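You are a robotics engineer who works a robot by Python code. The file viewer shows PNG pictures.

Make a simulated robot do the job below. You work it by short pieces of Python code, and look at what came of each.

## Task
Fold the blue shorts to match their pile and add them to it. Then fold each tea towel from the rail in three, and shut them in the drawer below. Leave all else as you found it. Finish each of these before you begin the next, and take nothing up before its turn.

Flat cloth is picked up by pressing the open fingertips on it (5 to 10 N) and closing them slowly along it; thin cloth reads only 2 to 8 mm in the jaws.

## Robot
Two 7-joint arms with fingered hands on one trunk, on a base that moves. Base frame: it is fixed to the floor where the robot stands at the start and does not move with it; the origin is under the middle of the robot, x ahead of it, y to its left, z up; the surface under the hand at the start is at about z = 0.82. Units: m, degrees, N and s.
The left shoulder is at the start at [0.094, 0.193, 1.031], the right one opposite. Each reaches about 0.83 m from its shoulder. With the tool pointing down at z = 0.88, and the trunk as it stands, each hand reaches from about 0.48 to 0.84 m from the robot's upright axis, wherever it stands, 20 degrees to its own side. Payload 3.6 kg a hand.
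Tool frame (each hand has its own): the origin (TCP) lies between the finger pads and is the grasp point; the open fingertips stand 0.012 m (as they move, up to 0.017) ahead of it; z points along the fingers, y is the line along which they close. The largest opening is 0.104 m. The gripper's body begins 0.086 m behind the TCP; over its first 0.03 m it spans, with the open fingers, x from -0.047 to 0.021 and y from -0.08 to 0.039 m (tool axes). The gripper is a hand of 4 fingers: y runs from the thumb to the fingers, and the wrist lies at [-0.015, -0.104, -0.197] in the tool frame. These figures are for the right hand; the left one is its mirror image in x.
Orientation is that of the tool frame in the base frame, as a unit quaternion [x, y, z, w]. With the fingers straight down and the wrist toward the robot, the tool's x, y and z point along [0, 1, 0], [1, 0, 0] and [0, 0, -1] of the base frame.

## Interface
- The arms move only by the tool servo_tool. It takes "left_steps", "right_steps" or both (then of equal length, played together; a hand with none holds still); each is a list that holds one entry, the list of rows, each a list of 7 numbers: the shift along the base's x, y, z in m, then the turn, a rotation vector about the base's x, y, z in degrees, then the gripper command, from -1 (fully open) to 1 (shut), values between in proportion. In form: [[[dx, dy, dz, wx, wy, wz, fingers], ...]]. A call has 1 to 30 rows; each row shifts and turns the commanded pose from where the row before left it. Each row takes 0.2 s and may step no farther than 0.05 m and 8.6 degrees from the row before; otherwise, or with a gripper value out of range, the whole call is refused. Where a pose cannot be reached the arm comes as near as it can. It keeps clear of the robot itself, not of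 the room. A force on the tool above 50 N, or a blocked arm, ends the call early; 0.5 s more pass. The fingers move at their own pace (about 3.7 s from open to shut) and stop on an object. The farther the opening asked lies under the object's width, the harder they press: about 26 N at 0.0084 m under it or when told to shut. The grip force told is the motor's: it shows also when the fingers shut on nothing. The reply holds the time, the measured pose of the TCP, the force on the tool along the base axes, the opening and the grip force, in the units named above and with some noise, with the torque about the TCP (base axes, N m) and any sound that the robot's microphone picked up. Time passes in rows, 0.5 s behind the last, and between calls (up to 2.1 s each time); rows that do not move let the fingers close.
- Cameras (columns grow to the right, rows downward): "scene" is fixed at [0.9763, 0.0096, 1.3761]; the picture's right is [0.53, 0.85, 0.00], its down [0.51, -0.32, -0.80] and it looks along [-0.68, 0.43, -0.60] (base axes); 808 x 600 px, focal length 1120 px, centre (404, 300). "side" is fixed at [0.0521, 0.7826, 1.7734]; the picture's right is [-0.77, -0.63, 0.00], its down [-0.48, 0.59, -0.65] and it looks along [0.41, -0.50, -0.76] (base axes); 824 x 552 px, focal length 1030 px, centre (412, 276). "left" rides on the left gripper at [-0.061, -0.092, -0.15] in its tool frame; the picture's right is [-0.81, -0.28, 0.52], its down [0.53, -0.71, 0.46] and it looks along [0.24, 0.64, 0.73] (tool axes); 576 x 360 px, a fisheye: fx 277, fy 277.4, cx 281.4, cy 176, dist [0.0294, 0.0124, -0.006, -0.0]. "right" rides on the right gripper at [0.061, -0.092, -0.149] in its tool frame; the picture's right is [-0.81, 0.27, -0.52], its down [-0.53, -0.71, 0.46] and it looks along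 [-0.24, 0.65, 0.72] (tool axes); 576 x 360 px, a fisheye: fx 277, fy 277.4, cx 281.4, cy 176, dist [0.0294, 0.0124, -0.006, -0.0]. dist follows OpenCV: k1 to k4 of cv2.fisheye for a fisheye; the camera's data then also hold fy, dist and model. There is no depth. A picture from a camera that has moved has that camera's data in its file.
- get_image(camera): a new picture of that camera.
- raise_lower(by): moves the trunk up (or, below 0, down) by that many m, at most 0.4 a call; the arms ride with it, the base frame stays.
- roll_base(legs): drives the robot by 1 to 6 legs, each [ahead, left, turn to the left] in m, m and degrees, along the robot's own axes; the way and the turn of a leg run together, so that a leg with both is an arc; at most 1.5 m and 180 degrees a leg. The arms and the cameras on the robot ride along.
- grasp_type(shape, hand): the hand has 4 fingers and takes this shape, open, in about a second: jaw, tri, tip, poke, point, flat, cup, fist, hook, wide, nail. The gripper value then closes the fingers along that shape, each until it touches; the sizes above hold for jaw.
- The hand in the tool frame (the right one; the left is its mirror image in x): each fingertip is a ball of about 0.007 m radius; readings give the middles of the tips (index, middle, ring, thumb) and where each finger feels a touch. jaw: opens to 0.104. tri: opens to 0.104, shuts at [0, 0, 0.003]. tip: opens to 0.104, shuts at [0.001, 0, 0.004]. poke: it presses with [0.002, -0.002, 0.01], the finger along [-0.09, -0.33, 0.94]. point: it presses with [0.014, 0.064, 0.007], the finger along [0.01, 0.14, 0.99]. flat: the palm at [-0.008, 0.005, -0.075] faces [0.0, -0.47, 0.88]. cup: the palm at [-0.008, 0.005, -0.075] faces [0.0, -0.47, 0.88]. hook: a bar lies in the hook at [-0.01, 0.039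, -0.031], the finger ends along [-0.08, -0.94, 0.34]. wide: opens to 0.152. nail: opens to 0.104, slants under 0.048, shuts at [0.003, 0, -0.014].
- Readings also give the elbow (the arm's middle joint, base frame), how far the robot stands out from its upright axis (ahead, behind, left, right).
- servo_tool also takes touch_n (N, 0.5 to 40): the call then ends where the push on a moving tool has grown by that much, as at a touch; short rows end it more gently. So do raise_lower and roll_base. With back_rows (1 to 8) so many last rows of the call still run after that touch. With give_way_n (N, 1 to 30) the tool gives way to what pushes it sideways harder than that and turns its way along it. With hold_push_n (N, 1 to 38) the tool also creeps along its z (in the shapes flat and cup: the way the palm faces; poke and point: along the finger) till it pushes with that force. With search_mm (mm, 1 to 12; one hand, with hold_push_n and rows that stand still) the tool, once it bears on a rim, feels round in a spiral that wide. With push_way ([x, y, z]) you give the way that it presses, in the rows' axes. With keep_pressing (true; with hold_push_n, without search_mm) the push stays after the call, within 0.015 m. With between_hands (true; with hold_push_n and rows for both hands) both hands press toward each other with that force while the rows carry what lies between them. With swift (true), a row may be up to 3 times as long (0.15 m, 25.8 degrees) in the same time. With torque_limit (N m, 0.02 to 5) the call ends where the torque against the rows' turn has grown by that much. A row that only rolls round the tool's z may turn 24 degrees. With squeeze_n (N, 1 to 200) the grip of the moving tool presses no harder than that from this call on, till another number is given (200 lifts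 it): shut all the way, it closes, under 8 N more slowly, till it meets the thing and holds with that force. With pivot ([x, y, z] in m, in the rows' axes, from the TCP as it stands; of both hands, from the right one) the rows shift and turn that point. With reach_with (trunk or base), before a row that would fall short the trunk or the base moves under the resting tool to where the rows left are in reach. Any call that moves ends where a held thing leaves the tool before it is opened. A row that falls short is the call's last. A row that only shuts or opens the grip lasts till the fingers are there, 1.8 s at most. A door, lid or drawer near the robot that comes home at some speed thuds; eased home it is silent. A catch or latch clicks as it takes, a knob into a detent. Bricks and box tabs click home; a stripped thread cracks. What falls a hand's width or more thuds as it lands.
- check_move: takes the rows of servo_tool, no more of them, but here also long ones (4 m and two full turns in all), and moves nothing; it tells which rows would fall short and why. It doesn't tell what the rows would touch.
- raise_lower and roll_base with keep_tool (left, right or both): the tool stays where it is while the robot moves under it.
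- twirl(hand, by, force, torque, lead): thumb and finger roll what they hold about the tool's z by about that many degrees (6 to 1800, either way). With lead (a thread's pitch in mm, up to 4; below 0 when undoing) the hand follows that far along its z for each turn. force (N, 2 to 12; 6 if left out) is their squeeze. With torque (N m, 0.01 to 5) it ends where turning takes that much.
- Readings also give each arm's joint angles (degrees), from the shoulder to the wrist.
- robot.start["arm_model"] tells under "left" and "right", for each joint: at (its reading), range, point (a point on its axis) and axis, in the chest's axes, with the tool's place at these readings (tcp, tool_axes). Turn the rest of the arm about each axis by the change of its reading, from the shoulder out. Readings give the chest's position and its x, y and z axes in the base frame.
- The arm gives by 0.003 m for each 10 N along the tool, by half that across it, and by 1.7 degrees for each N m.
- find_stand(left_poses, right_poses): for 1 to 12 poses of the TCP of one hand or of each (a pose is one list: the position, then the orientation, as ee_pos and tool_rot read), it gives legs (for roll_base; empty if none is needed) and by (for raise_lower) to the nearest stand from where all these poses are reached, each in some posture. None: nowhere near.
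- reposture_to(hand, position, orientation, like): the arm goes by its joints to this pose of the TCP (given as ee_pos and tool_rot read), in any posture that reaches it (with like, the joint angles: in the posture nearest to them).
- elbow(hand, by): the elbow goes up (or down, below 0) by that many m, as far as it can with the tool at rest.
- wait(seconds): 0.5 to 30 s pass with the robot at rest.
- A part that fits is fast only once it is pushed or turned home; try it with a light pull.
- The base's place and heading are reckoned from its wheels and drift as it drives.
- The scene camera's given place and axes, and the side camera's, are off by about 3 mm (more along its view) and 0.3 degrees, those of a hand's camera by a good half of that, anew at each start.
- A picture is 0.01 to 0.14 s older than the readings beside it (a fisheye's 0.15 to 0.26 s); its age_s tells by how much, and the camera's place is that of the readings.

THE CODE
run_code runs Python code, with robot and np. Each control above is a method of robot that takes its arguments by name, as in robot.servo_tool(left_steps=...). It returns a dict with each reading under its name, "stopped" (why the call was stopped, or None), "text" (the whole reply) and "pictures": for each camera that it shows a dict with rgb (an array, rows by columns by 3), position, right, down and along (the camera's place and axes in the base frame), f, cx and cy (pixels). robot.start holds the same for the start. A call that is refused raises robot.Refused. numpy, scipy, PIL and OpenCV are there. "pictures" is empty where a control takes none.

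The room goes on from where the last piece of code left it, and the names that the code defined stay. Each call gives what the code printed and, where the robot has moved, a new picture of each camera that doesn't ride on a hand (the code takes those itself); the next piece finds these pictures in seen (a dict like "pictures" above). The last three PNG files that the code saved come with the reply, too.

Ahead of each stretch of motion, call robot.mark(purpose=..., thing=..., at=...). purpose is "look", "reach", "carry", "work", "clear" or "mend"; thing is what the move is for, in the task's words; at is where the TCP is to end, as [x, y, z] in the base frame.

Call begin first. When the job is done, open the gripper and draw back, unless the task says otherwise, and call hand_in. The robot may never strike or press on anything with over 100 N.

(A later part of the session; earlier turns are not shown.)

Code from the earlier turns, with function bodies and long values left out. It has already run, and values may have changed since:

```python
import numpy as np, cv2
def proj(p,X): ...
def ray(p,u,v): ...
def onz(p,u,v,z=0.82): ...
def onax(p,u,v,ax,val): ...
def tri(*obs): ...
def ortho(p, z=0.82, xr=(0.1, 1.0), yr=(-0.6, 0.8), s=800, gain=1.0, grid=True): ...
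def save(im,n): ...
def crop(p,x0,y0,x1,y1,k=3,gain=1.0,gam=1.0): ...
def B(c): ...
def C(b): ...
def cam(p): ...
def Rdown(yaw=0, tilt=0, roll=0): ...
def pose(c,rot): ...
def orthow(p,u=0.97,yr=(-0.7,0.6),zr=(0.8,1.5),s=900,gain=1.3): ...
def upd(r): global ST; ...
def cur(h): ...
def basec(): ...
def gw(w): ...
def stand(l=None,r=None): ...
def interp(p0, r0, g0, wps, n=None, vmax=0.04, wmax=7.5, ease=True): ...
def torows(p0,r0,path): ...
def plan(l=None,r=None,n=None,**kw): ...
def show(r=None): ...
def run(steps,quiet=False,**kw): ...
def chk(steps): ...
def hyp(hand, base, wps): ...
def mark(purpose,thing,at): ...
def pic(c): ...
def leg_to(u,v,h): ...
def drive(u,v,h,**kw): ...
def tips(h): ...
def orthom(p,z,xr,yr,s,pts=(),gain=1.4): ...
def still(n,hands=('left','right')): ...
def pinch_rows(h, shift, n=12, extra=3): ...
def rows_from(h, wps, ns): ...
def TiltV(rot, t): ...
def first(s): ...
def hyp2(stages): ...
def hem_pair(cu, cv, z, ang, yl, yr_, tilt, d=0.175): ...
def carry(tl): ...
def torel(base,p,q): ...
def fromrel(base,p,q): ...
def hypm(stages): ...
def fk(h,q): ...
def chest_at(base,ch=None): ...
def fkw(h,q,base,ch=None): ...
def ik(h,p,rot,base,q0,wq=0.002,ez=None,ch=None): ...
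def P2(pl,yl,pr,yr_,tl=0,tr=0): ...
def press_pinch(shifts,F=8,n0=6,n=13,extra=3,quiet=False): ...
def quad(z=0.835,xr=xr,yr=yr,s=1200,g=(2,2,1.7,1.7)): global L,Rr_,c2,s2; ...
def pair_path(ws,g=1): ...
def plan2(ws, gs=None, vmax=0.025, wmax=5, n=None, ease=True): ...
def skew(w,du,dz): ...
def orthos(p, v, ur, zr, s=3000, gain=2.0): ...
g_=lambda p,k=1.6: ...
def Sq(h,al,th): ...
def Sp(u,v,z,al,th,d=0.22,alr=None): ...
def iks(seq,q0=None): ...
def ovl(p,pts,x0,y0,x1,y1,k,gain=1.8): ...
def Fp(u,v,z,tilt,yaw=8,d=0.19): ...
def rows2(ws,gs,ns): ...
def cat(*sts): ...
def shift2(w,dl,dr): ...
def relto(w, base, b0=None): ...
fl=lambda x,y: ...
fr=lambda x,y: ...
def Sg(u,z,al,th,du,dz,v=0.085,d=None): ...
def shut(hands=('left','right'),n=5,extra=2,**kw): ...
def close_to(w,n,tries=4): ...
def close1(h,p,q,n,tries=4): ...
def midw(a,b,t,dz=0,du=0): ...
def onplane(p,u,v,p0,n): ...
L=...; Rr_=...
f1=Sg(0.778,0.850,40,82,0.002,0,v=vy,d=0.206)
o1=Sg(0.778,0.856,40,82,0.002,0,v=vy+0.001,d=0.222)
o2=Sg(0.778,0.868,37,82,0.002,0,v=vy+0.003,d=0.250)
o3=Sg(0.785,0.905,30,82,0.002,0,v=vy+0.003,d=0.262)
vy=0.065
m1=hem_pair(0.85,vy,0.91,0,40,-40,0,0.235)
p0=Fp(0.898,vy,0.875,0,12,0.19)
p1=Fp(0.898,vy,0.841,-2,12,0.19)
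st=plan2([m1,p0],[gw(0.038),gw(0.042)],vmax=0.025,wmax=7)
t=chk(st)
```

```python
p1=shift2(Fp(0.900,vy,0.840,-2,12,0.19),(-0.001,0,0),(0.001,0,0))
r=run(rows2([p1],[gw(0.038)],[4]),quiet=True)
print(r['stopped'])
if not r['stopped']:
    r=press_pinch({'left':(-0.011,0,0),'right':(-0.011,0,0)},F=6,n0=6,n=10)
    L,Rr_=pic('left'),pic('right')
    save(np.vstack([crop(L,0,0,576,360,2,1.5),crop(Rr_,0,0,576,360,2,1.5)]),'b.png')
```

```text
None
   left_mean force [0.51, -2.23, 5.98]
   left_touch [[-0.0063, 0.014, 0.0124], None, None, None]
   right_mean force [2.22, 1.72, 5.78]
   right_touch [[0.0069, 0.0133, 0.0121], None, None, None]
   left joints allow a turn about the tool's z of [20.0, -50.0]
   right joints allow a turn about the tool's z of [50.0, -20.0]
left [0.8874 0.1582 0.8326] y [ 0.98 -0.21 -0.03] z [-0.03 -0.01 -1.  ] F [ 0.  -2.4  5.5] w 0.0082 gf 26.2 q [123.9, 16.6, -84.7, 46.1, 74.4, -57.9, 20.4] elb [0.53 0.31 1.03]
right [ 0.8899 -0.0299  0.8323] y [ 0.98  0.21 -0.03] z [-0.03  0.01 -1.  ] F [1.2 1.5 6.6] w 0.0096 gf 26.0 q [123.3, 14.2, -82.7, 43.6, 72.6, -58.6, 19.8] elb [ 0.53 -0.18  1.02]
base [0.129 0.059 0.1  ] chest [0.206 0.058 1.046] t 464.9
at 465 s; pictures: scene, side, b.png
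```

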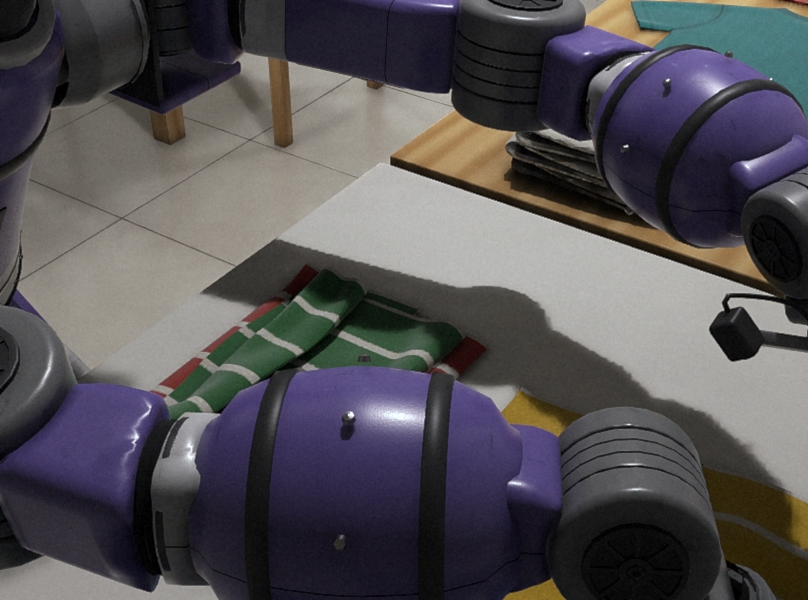

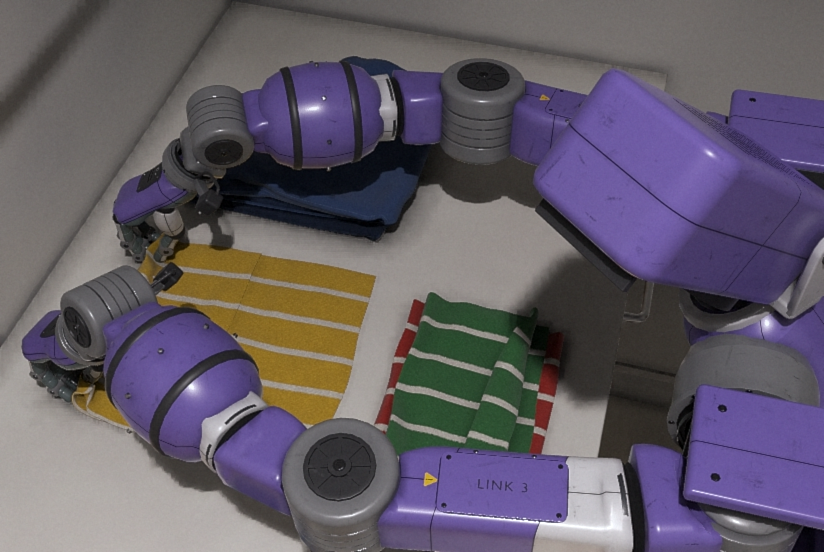

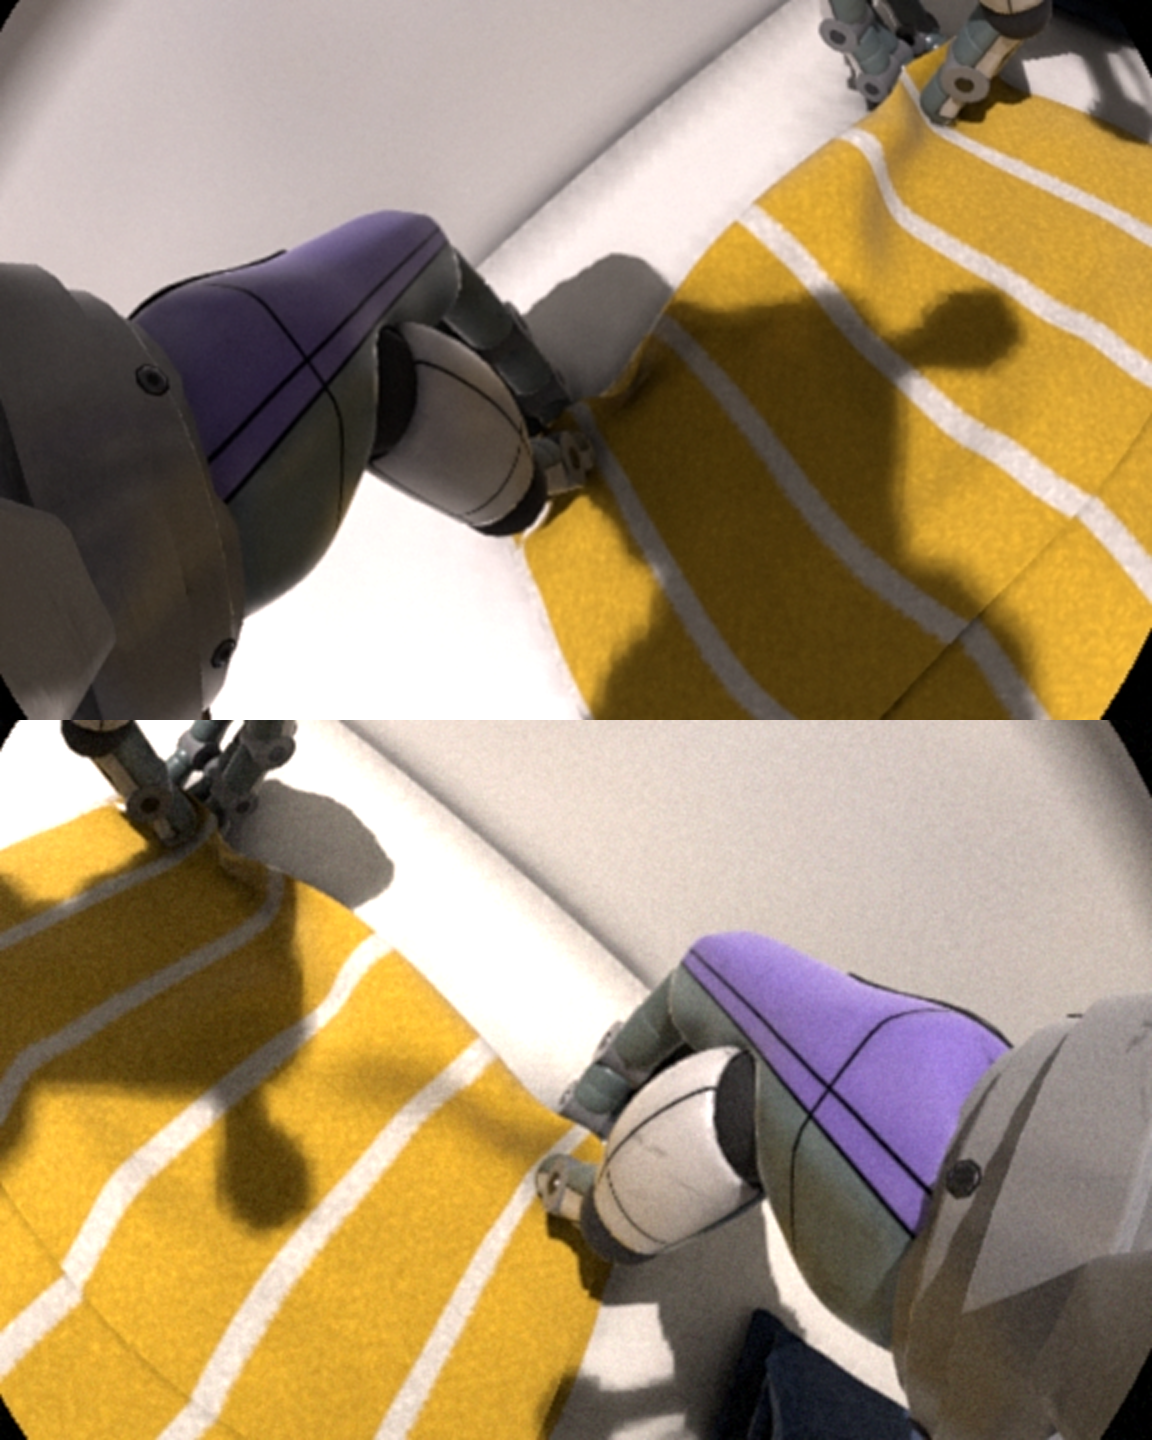

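```python
save(quad(0.824,(0.55,1.0),(-0.15,0.3),1500,g=(2,2,1.3,1.3)),'a.png')
save(np.hstack([crop(L,420,0,540,100,6,1.5),crop(Rr_,30,0,150,100,6,1.8)]),'b.png')
```

```text
at 465 s; pictures: a.png, b.png
```

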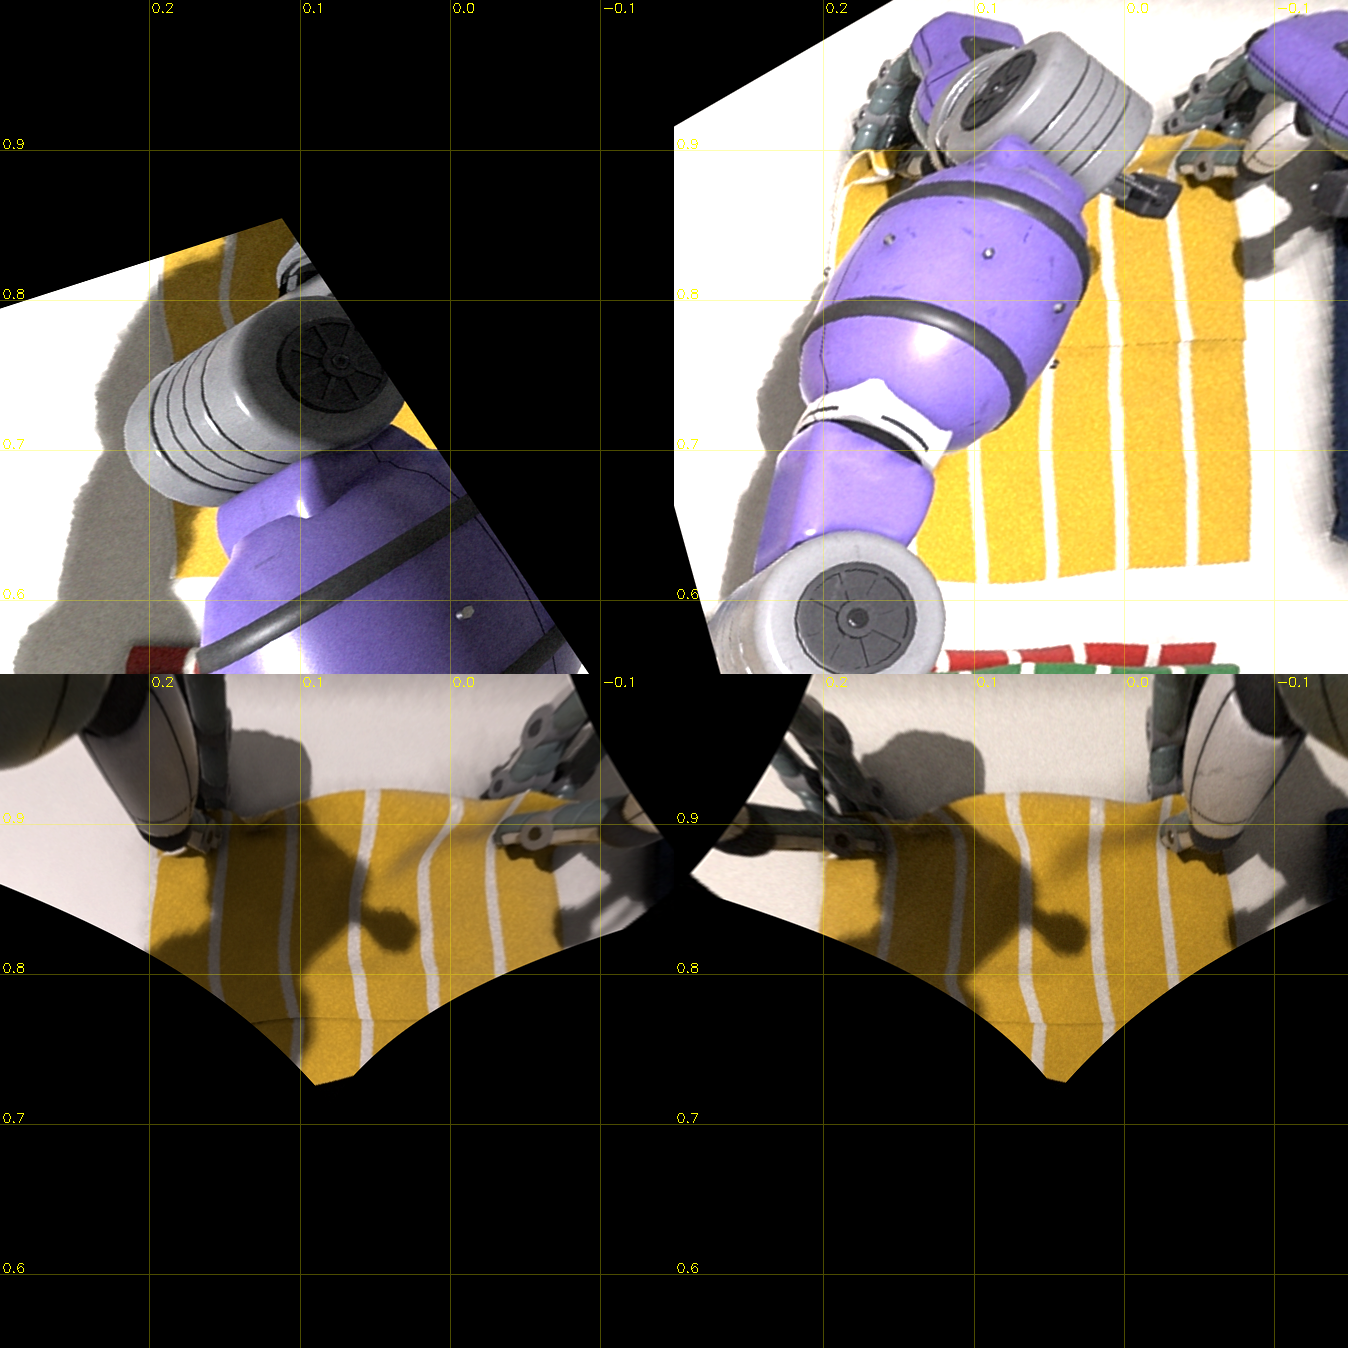

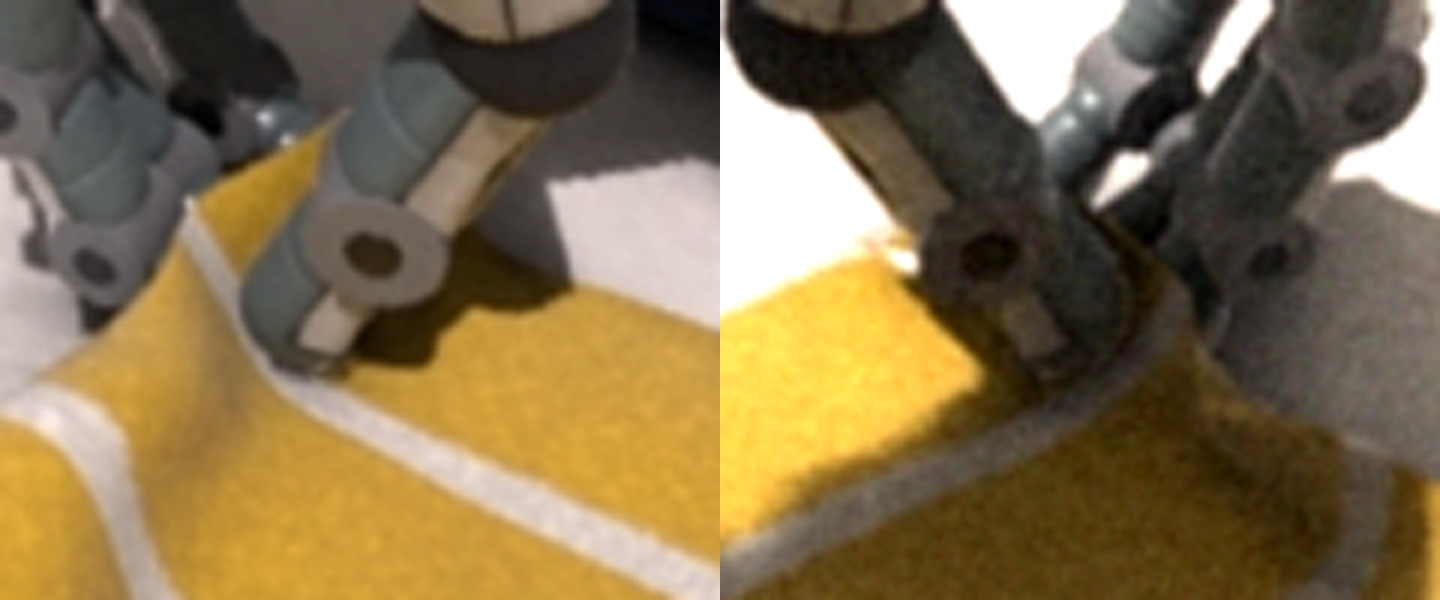

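```python
def Fs(u,v,z,tilt,yaw=12,d=0.188,du=0.0): return shift2(Fp(u,v,z,tilt,yaw,d),(-du,0,0),(du,0,0))
a0=Fs(0.884,0.064,0.848,0,du=0.001)
a1=Fs(0.845,0.062,0.905,9,du=0.002)
a2=Fs(0.772,0.059,0.952,20,du=0.004)
e1=Fs(0.666,0.055,0.843,25,du=0.004)
iks([(tuple(basec().round(3).tolist()),[a1,a2,e1])])
st=plan2([a0,a1,a2],[1,1,1],vmax=0.014,wmax=4)
t=chk(st)
if t.startswith('every'):
    mark('work','yellow tea towel',e1[0])
    r=run(st)
    L,Rr_=pic('left'),pic('right')
    save(np.vstack([crop(L,0,0,576,360,2,1.5),crop(Rr_,0,0,576,360,2,1.5)]),'b.png')
```

```text
(0.129, 0.059, 0.1) [0.84 0.06 0.9 ] [129, 31, -84, 80, 60, -63, 42] e0.0 el[0.5  0.39 1.05] | [127, 30, -82, 78, 59, -64, 41] e0.0 el[ 0.51 -0.26  1.04]
(0.129, 0.059, 0.1) [0.77 0.06 0.95] [130, 42, -81, 109, 47, -71, 59] e0.0 el[0.47 0.44 1.05] | [128, 41, -79, 107, 47, -71, 57] e0.0 el[ 0.48 -0.32  1.04]
(0.129, 0.059, 0.1) [0.67 0.05 0.84] [114, 50, -88, 136, 18, -80, 78] e0.0 el[0.44 0.47 0.98] | [112, 51, -86, 135, 18, -78, 76] e0.0 el[ 0.44 -0.36  0.98]
check: every row is in reach
left fingertips at the last pose, as now bent (base frame): [[0.653, 0.454, 0.947], [0.647, 0.467, 0.948], [0.638, 0.482, 0.95], [0.639, 0.453, 0.948]]
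right fingertips at the last pose, as now bent (base frame): [[0.732, 0.293, 0.948], [0.738, 0.28, 0.948], [0.744, 0.263, 0.951], [0.723, 0.283, 0.949]]
   left joints allow a turn about the tool's z of [160.0, -140.0]
   right joints allow a turn about the tool's z of [160.0, -140.0]
left [0.7682 0.1545 0.947 ] y [ 0.92 -0.2   0.32] z [ 0.33  0.01 -0.94] F [-0.2 -0.5 -0.2] w 0.007 gf 25.5 q [132.1, 42.5, -85.9, 108.8, 47.4, -68.6, 60.7] elb [0.47 0.44 1.07]
right [ 0.7756 -0.0361  0.9468] y [0.93 0.2  0.32] z [ 0.33 -0.   -0.94] F [ 1.4  0.4 -1. ] w 0.0091 gf 25.9 q [130.7, 41.5, -84.3, 106.8, 47.2, -68.6, 59.4] elb [ 0.47 -0.32  1.06]
base [0.129 0.059 0.1  ] chest [0.206 0.058 1.049] t 468.7
at 469 s; pictures: scene, side, b.png
```

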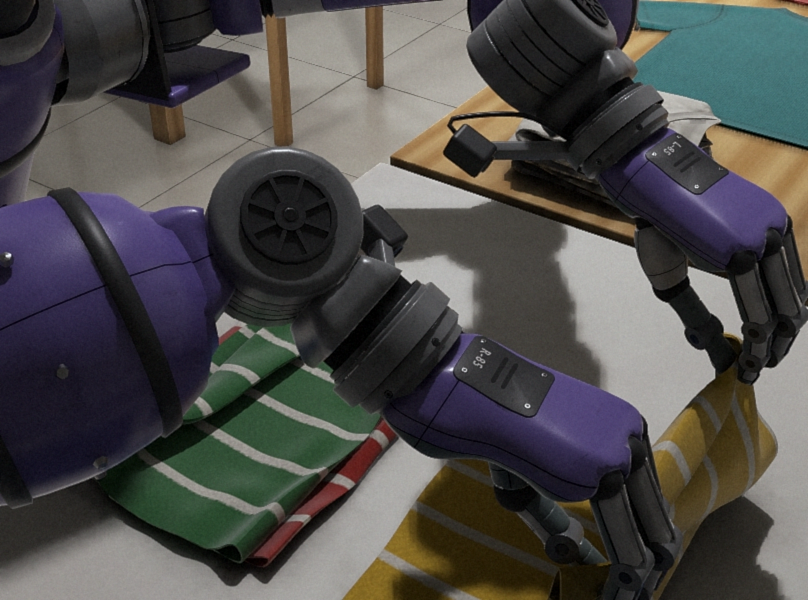

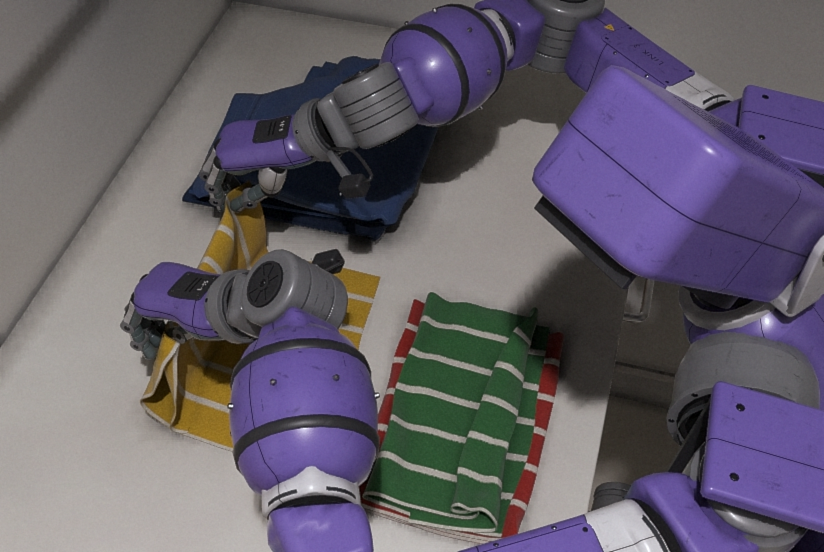

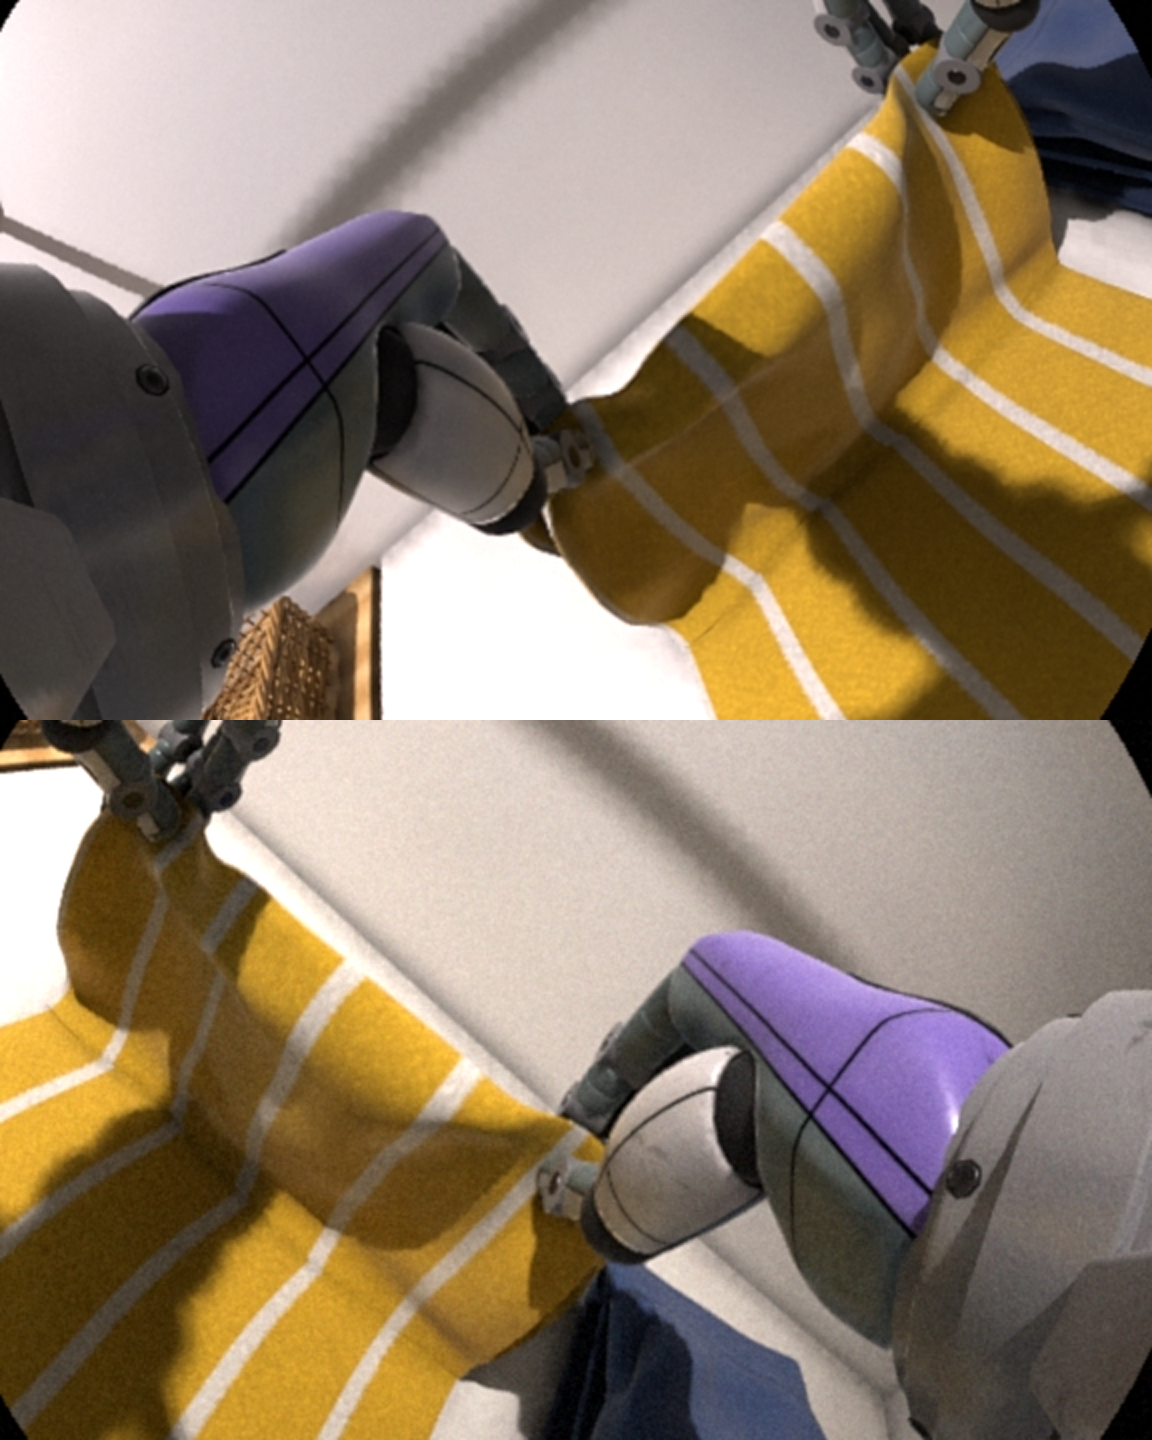

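```python
s2=pic('side'); c2=pic('scene')
save(np.hstack([crop(s2,110,300,260,460,6,1.6),crop(s2,190,150,310,310,6,1.8)]),'a.png')
save(crop(c2,600,300,808,600,4,2.2),'b.png')
print('hem',onz(s2,380,277,0.822))
print('flap L corner',tri((L,345,324),(Rr_,24,144)),'stripe1',tri((L,380,289),(Rr_,55,171)))
```

```text
hem [ 0.62063618 -0.0849643   0.822     ]
flap L corner (array([0.7527, 0.1868, 0.8282]), [[0.4, 0.5], [0.4, -0.5]]) stripe1 (array([0.7602, 0.1418, 0.8291]), [[-0.1, -0.0], [-0.1, 0.0]])
at 469 s; pictures: a.png, b.png
```

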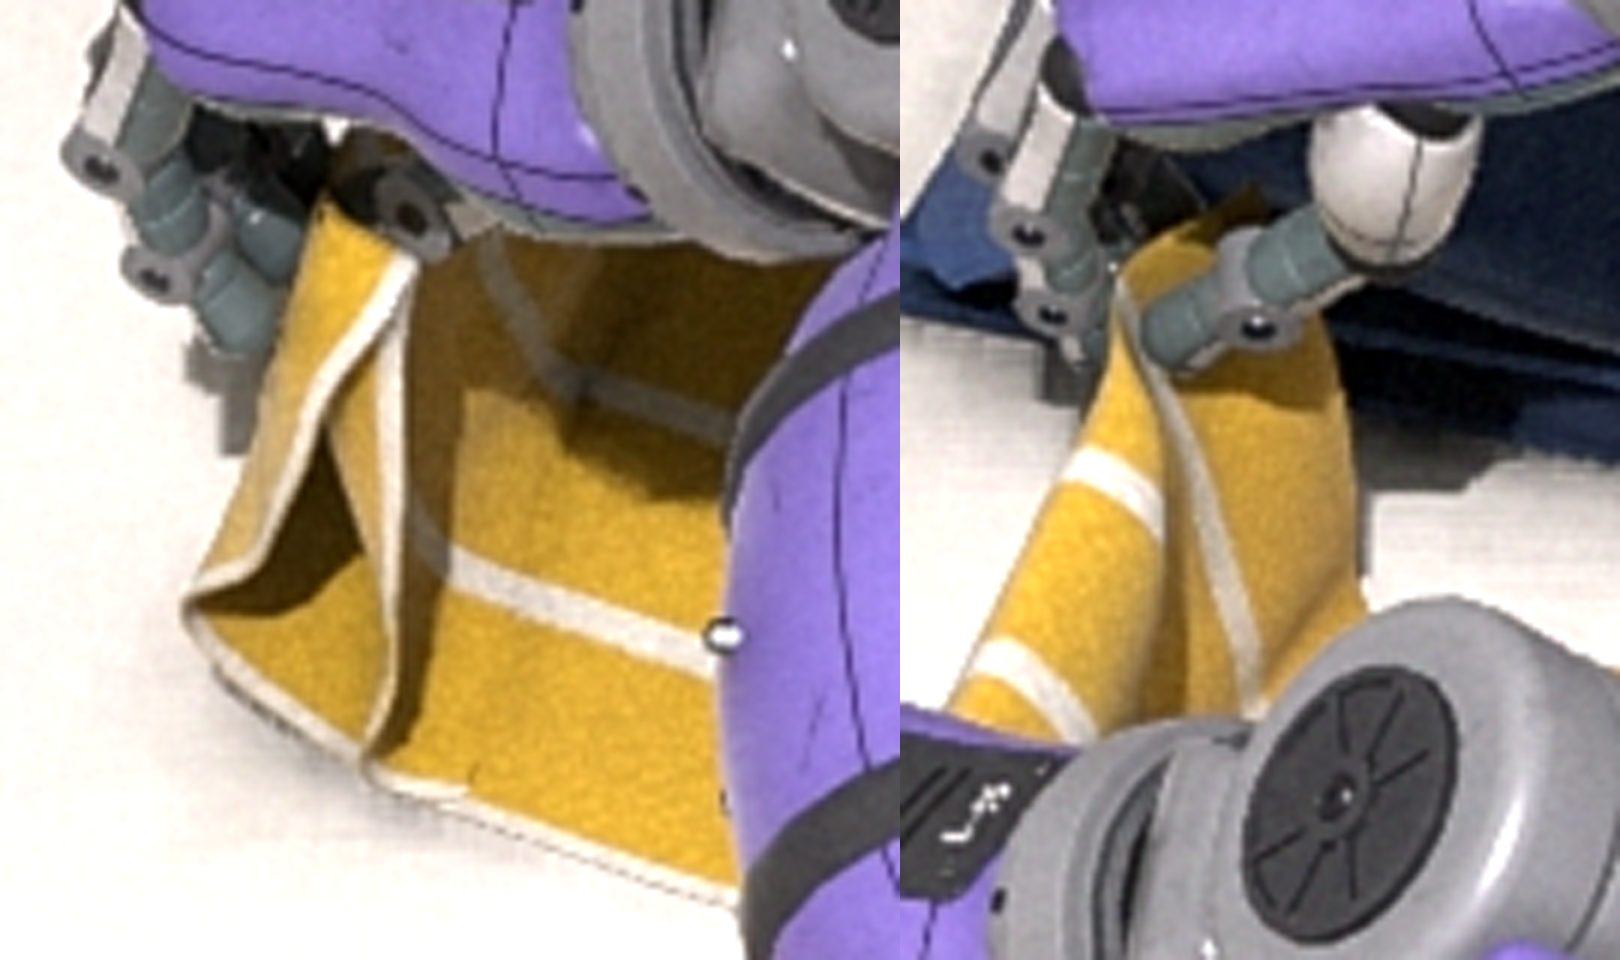

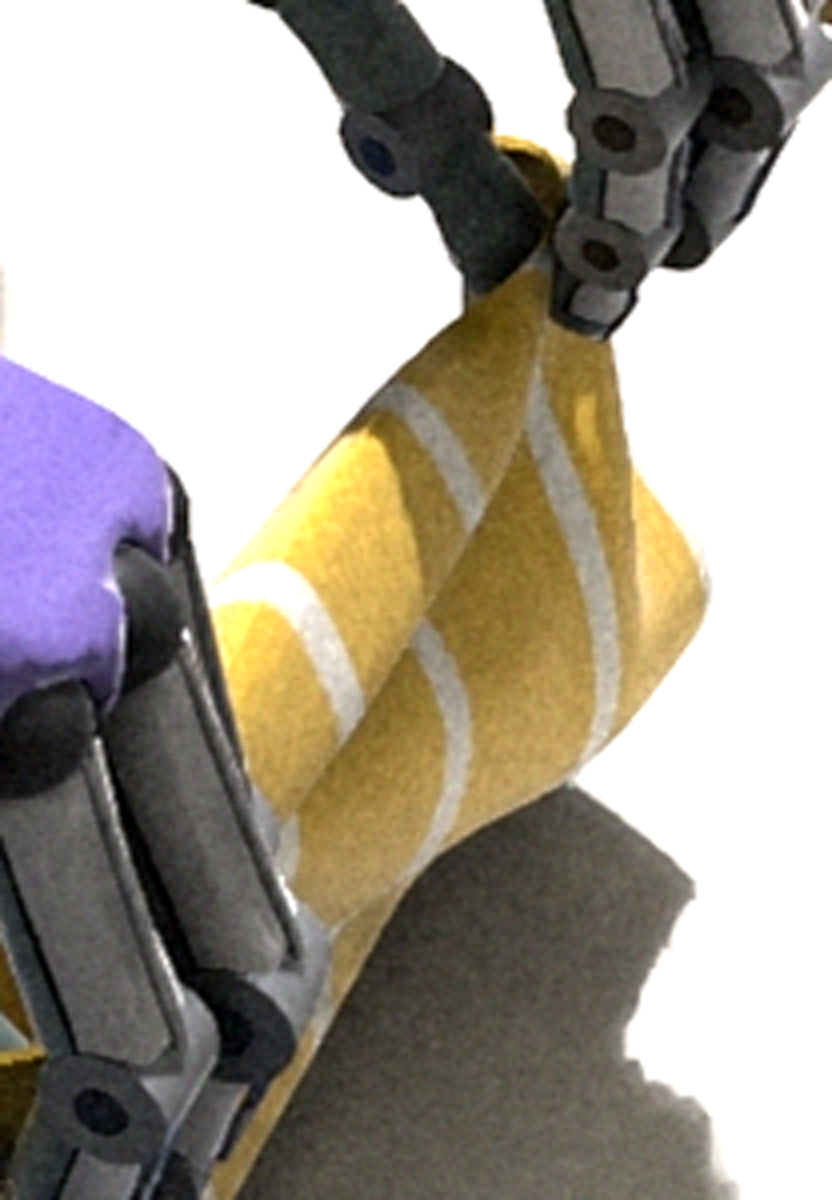

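```python
a3=Fs(0.776,0.059,0.971,21,d=0.192,du=0.004)
st=plan2([a3],[1],vmax=0.008,wmax=4)
r=run(st)
L,Rr_=pic('left'),pic('right'); s2=pic('side')
save(np.vstack([crop(L,0,0,576,360,2,1.5),crop(Rr_,0,0,576,360,2,1.5)]),'b.png')
save(np.hstack([crop(s2,110,300,260,460,6,1.6),crop(s2,190,150,310,310,6,1.8)]),'a.png')
```

```text
left joints allow a turn about the tool's z of [150.0, -150.0]
   right joints allow a turn about the tool's z of [150.0, -140.0]
left [0.7717 0.155  0.9717] y [ 0.91 -0.21  0.35] z [ 0.36 -0.   -0.93] F [-0.6 -1.3 -0.1] w 0.007 gf 26.0 q [133.5, 42.8, -84.1, 108.3, 48.4, -68.4, 59.1] elb [0.47 0.44 1.07]
right [ 0.7795 -0.0365  0.9712] y [0.91 0.21 0.35] z [ 0.36  0.   -0.93] F [ 1.3  0.9 -1.6] w 0.0091 gf 25.7 q [132.1, 41.6, -82.7, 106.4, 47.7, -68.6, 57.9] elb [ 0.47 -0.32  1.07]
base [0.129 0.059 0.1  ] chest [0.206 0.058 1.049] t 470.6
at 471 s; pictures: scene, side, b.png, a.png
```

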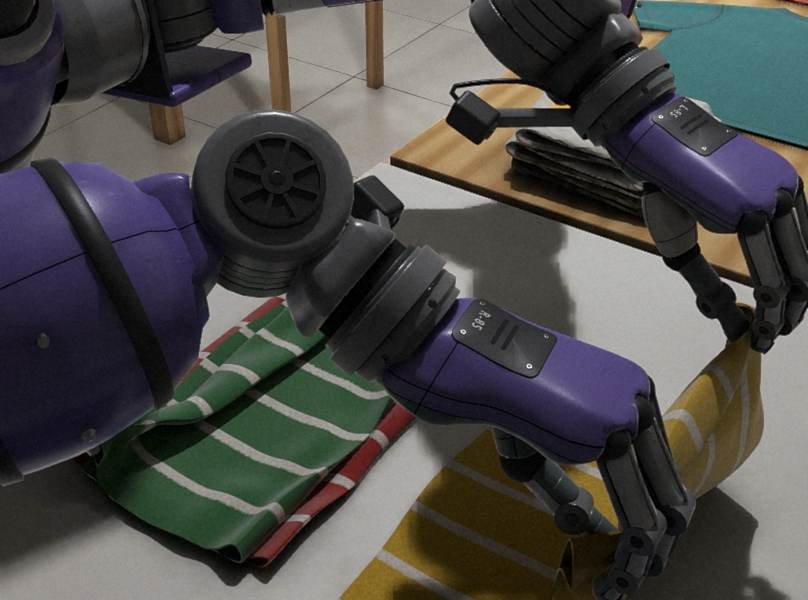

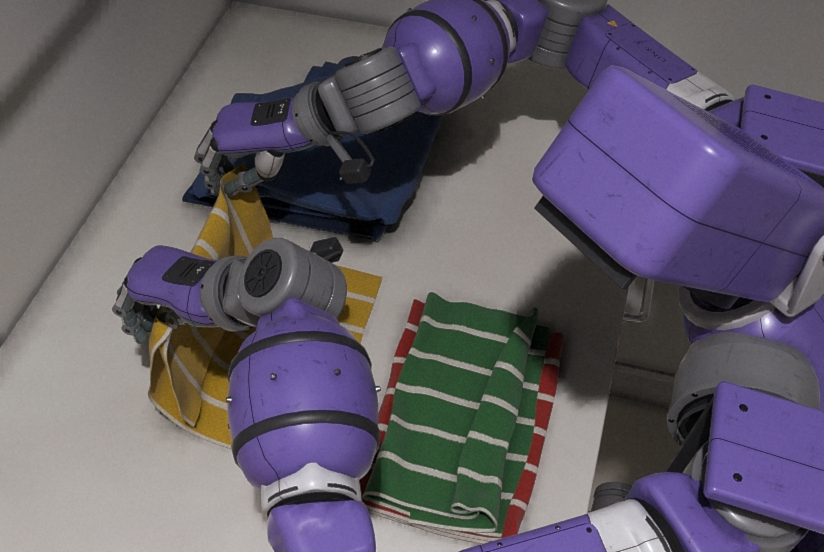

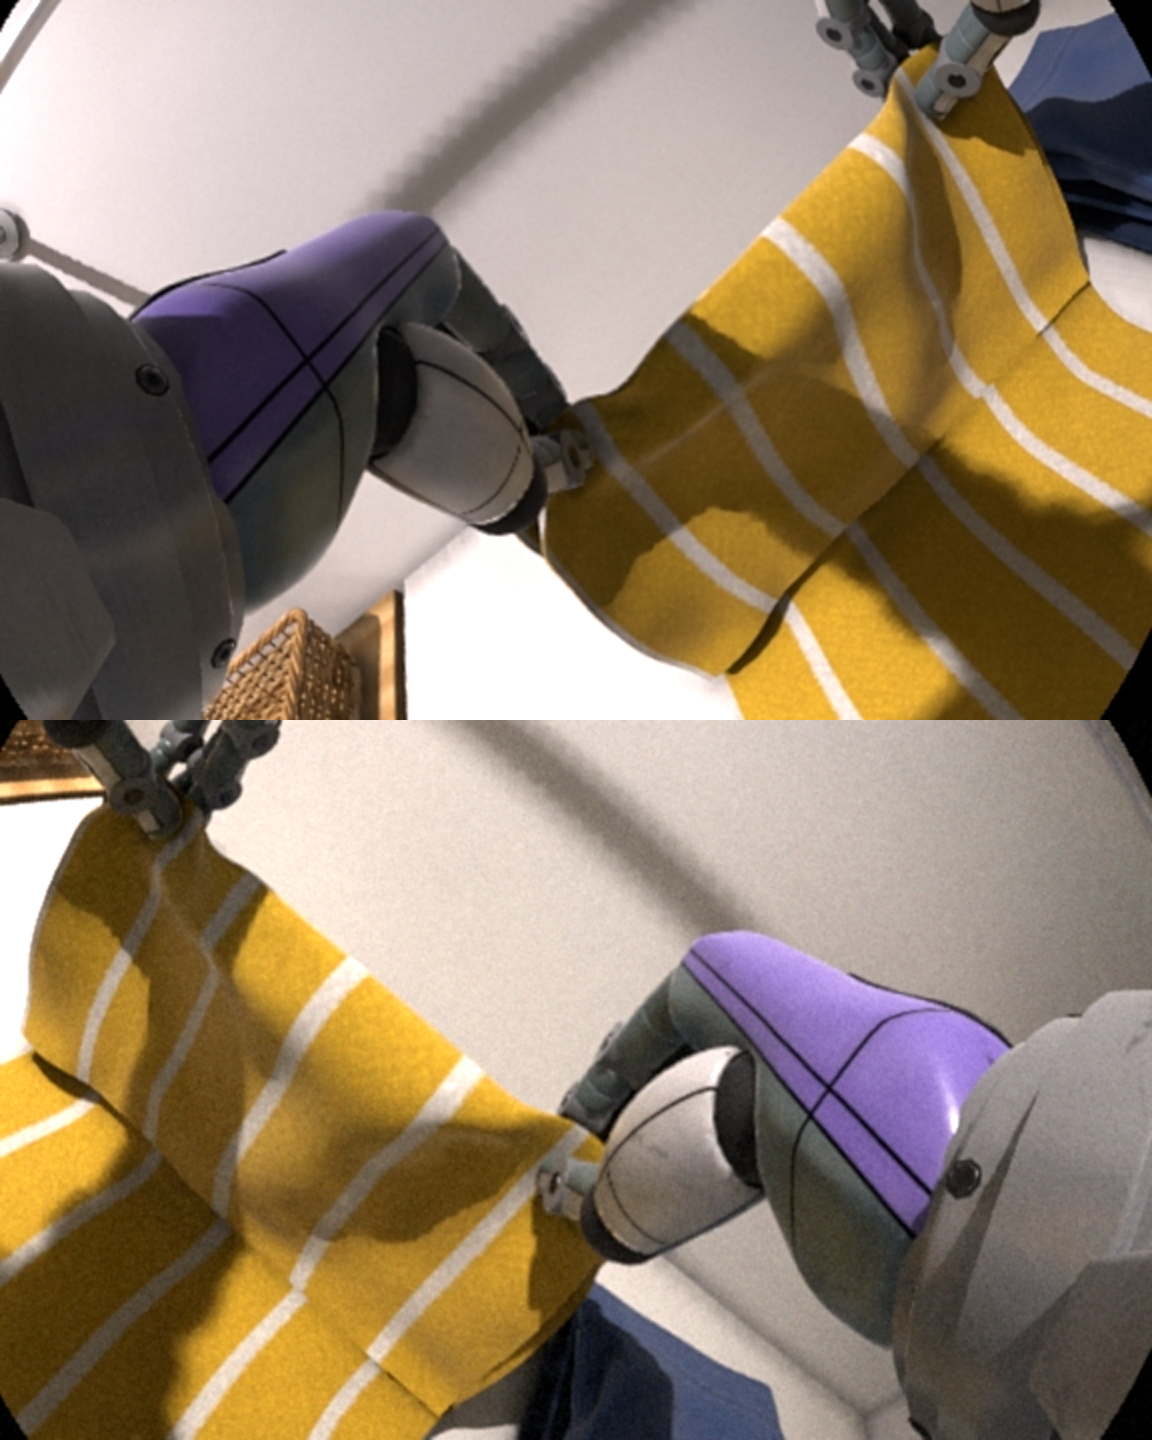

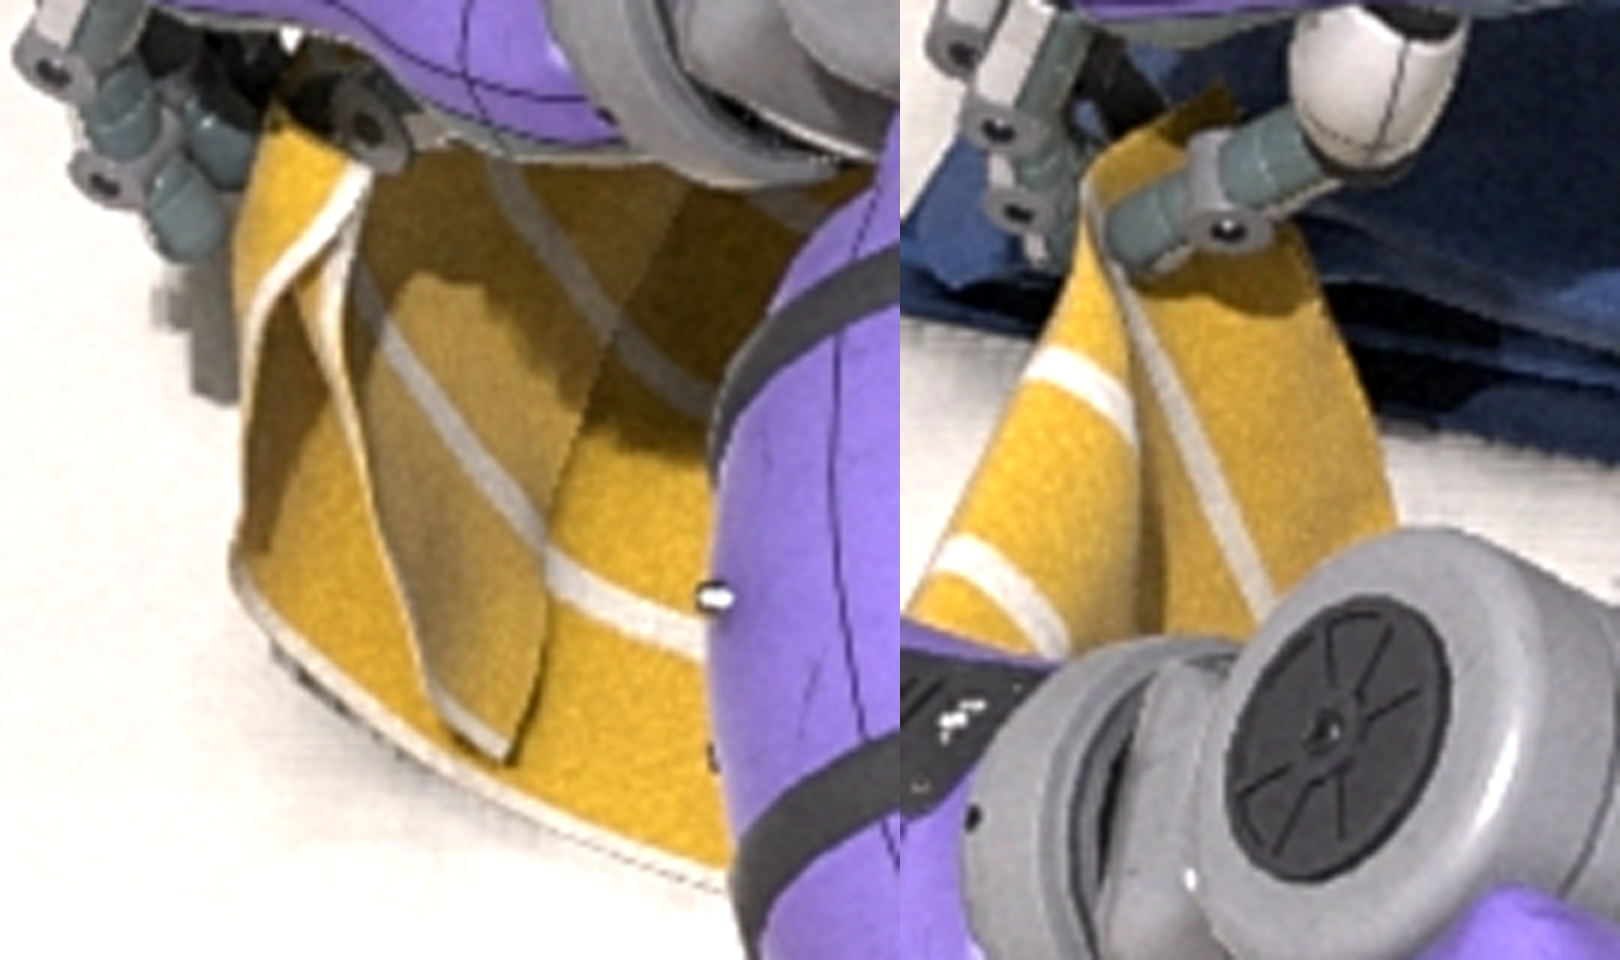

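```python
print('corner',tri((L,360,338),(Rr_,12,156)),tri((L,360,338),(s2,110+510/6,300+760/6)))
print('s1',tri((L,386,303),(Rr_,42,178)))
print('s2',tri((L,422,265),(Rr_,75,207)))
print('s3',tri((L,457,229),(Rr_,110,244)))
print('s4',tri((L,489,198),(Rr_,148,285)))
print('s5',tri((L,519,165),(Rr_,186,318)))
print('Rc',tri((L,543,142),(Rr_,220,347)))
print('hem',onz(s2,381.5,277.5,0.822))
```

```text
corner (array([0.7412, 0.1808, 0.8497]), [[-0.2, -0.2], [-0.2, 0.2]]) (array([0.7455, 0.1833, 0.8407]), [[0.1, 0.2], [-0.1, -0.2]])
s1 (array([0.7542, 0.1446, 0.8487]), [[0.1, 0.1], [0.1, -0.2]])
s2 (array([0.757 , 0.0989, 0.8547]), [[-0.3, -0.3], [-0.3, 0.3]])
s3 (array([0.7595, 0.0534, 0.852 ]), [[0.4, 0.4], [0.3, -0.5]])
s4 (array([0.7639, 0.0052, 0.8387]), [[1.2, 1.0], [1.0, -1.4]])
s5 (array([ 0.7579, -0.0394,  0.8453]), [[1.0, 0.8], [0.8, -1.2]])
Rc (array([ 0.7555, -0.082 ,  0.8402]), [[0.2, 0.2], [0.2, -0.3]])
hem [ 0.61864608 -0.0846788   0.822     ]
at 471 s; pictures: none, as the robot has not moved
```

```python
path=[Fs(0.764,0.058,0.957,22,d=0.191,du=0.004),Fs(0.735,0.057,0.947,23,d=0.19,du=0.004),Fs(0.708,0.056,0.928,24,d=0.19,du=0.004),Fs(0.675,0.055,0.888,25,d=0.19,du=0.004),Fs(0.652,0.054,0.850,25,d=0.19,du=0.004)]
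st=plan2(path,[1]*5,vmax=0.012,wmax=4)
t=chk(st)
if t.startswith('every'):
    r=run(st)
    save(quad(0.828,(0.55,0.85),(-0.15,0.25),1800,g=(2,2,1.4,1.4)),'a.png')
    save(np.vstack([crop(L,0,0,576,360,2,1.5),crop(Rr_,0,0,576,360,2,1.5)]),'b.png')
```

```text
check: every row is in reach
left fingertips at the last pose, as now bent (base frame): [[0.545, 0.402, 0.851], [0.538, 0.413, 0.852], [0.531, 0.428, 0.854], [0.532, 0.398, 0.85]]
right fingertips at the last pose, as now bent (base frame): [[0.626, 0.24, 0.851], [0.631, 0.227, 0.852], [0.637, 0.21, 0.855], [0.616, 0.229, 0.852]]
   left joints allow a turn about the tool's z of [260.0, -80.0]
   right joints allow a turn about the tool's z of [40.0, -250.0]
left [0.6478 0.1492 0.8501] y [ 0.89 -0.21  0.41] z [ 0.42  0.01 -0.91] F [-0.4 -1.1  1.2] w 0.007 gf 25.8 q [119.7, 50.1, -94.2, 139.2, 18.7, -81.3, 82.5] elb [0.44 0.47 1.01]
right [ 0.656  -0.0408  0.8498] y [0.89 0.21 0.41] z [ 0.42 -0.   -0.91] F [ 1.5  0.6 -0.9] w 0.0091 gf 26.0 q [118.0, 51.9, -92.2, 137.9, 18.9, -78.6, 80.2] elb [ 0.44 -0.36  1.  ]
base [0.129 0.059 0.1  ] chest [0.207 0.058 1.046] t 474.7
at 475 s; pictures: scene, side, a.png, b.png
```

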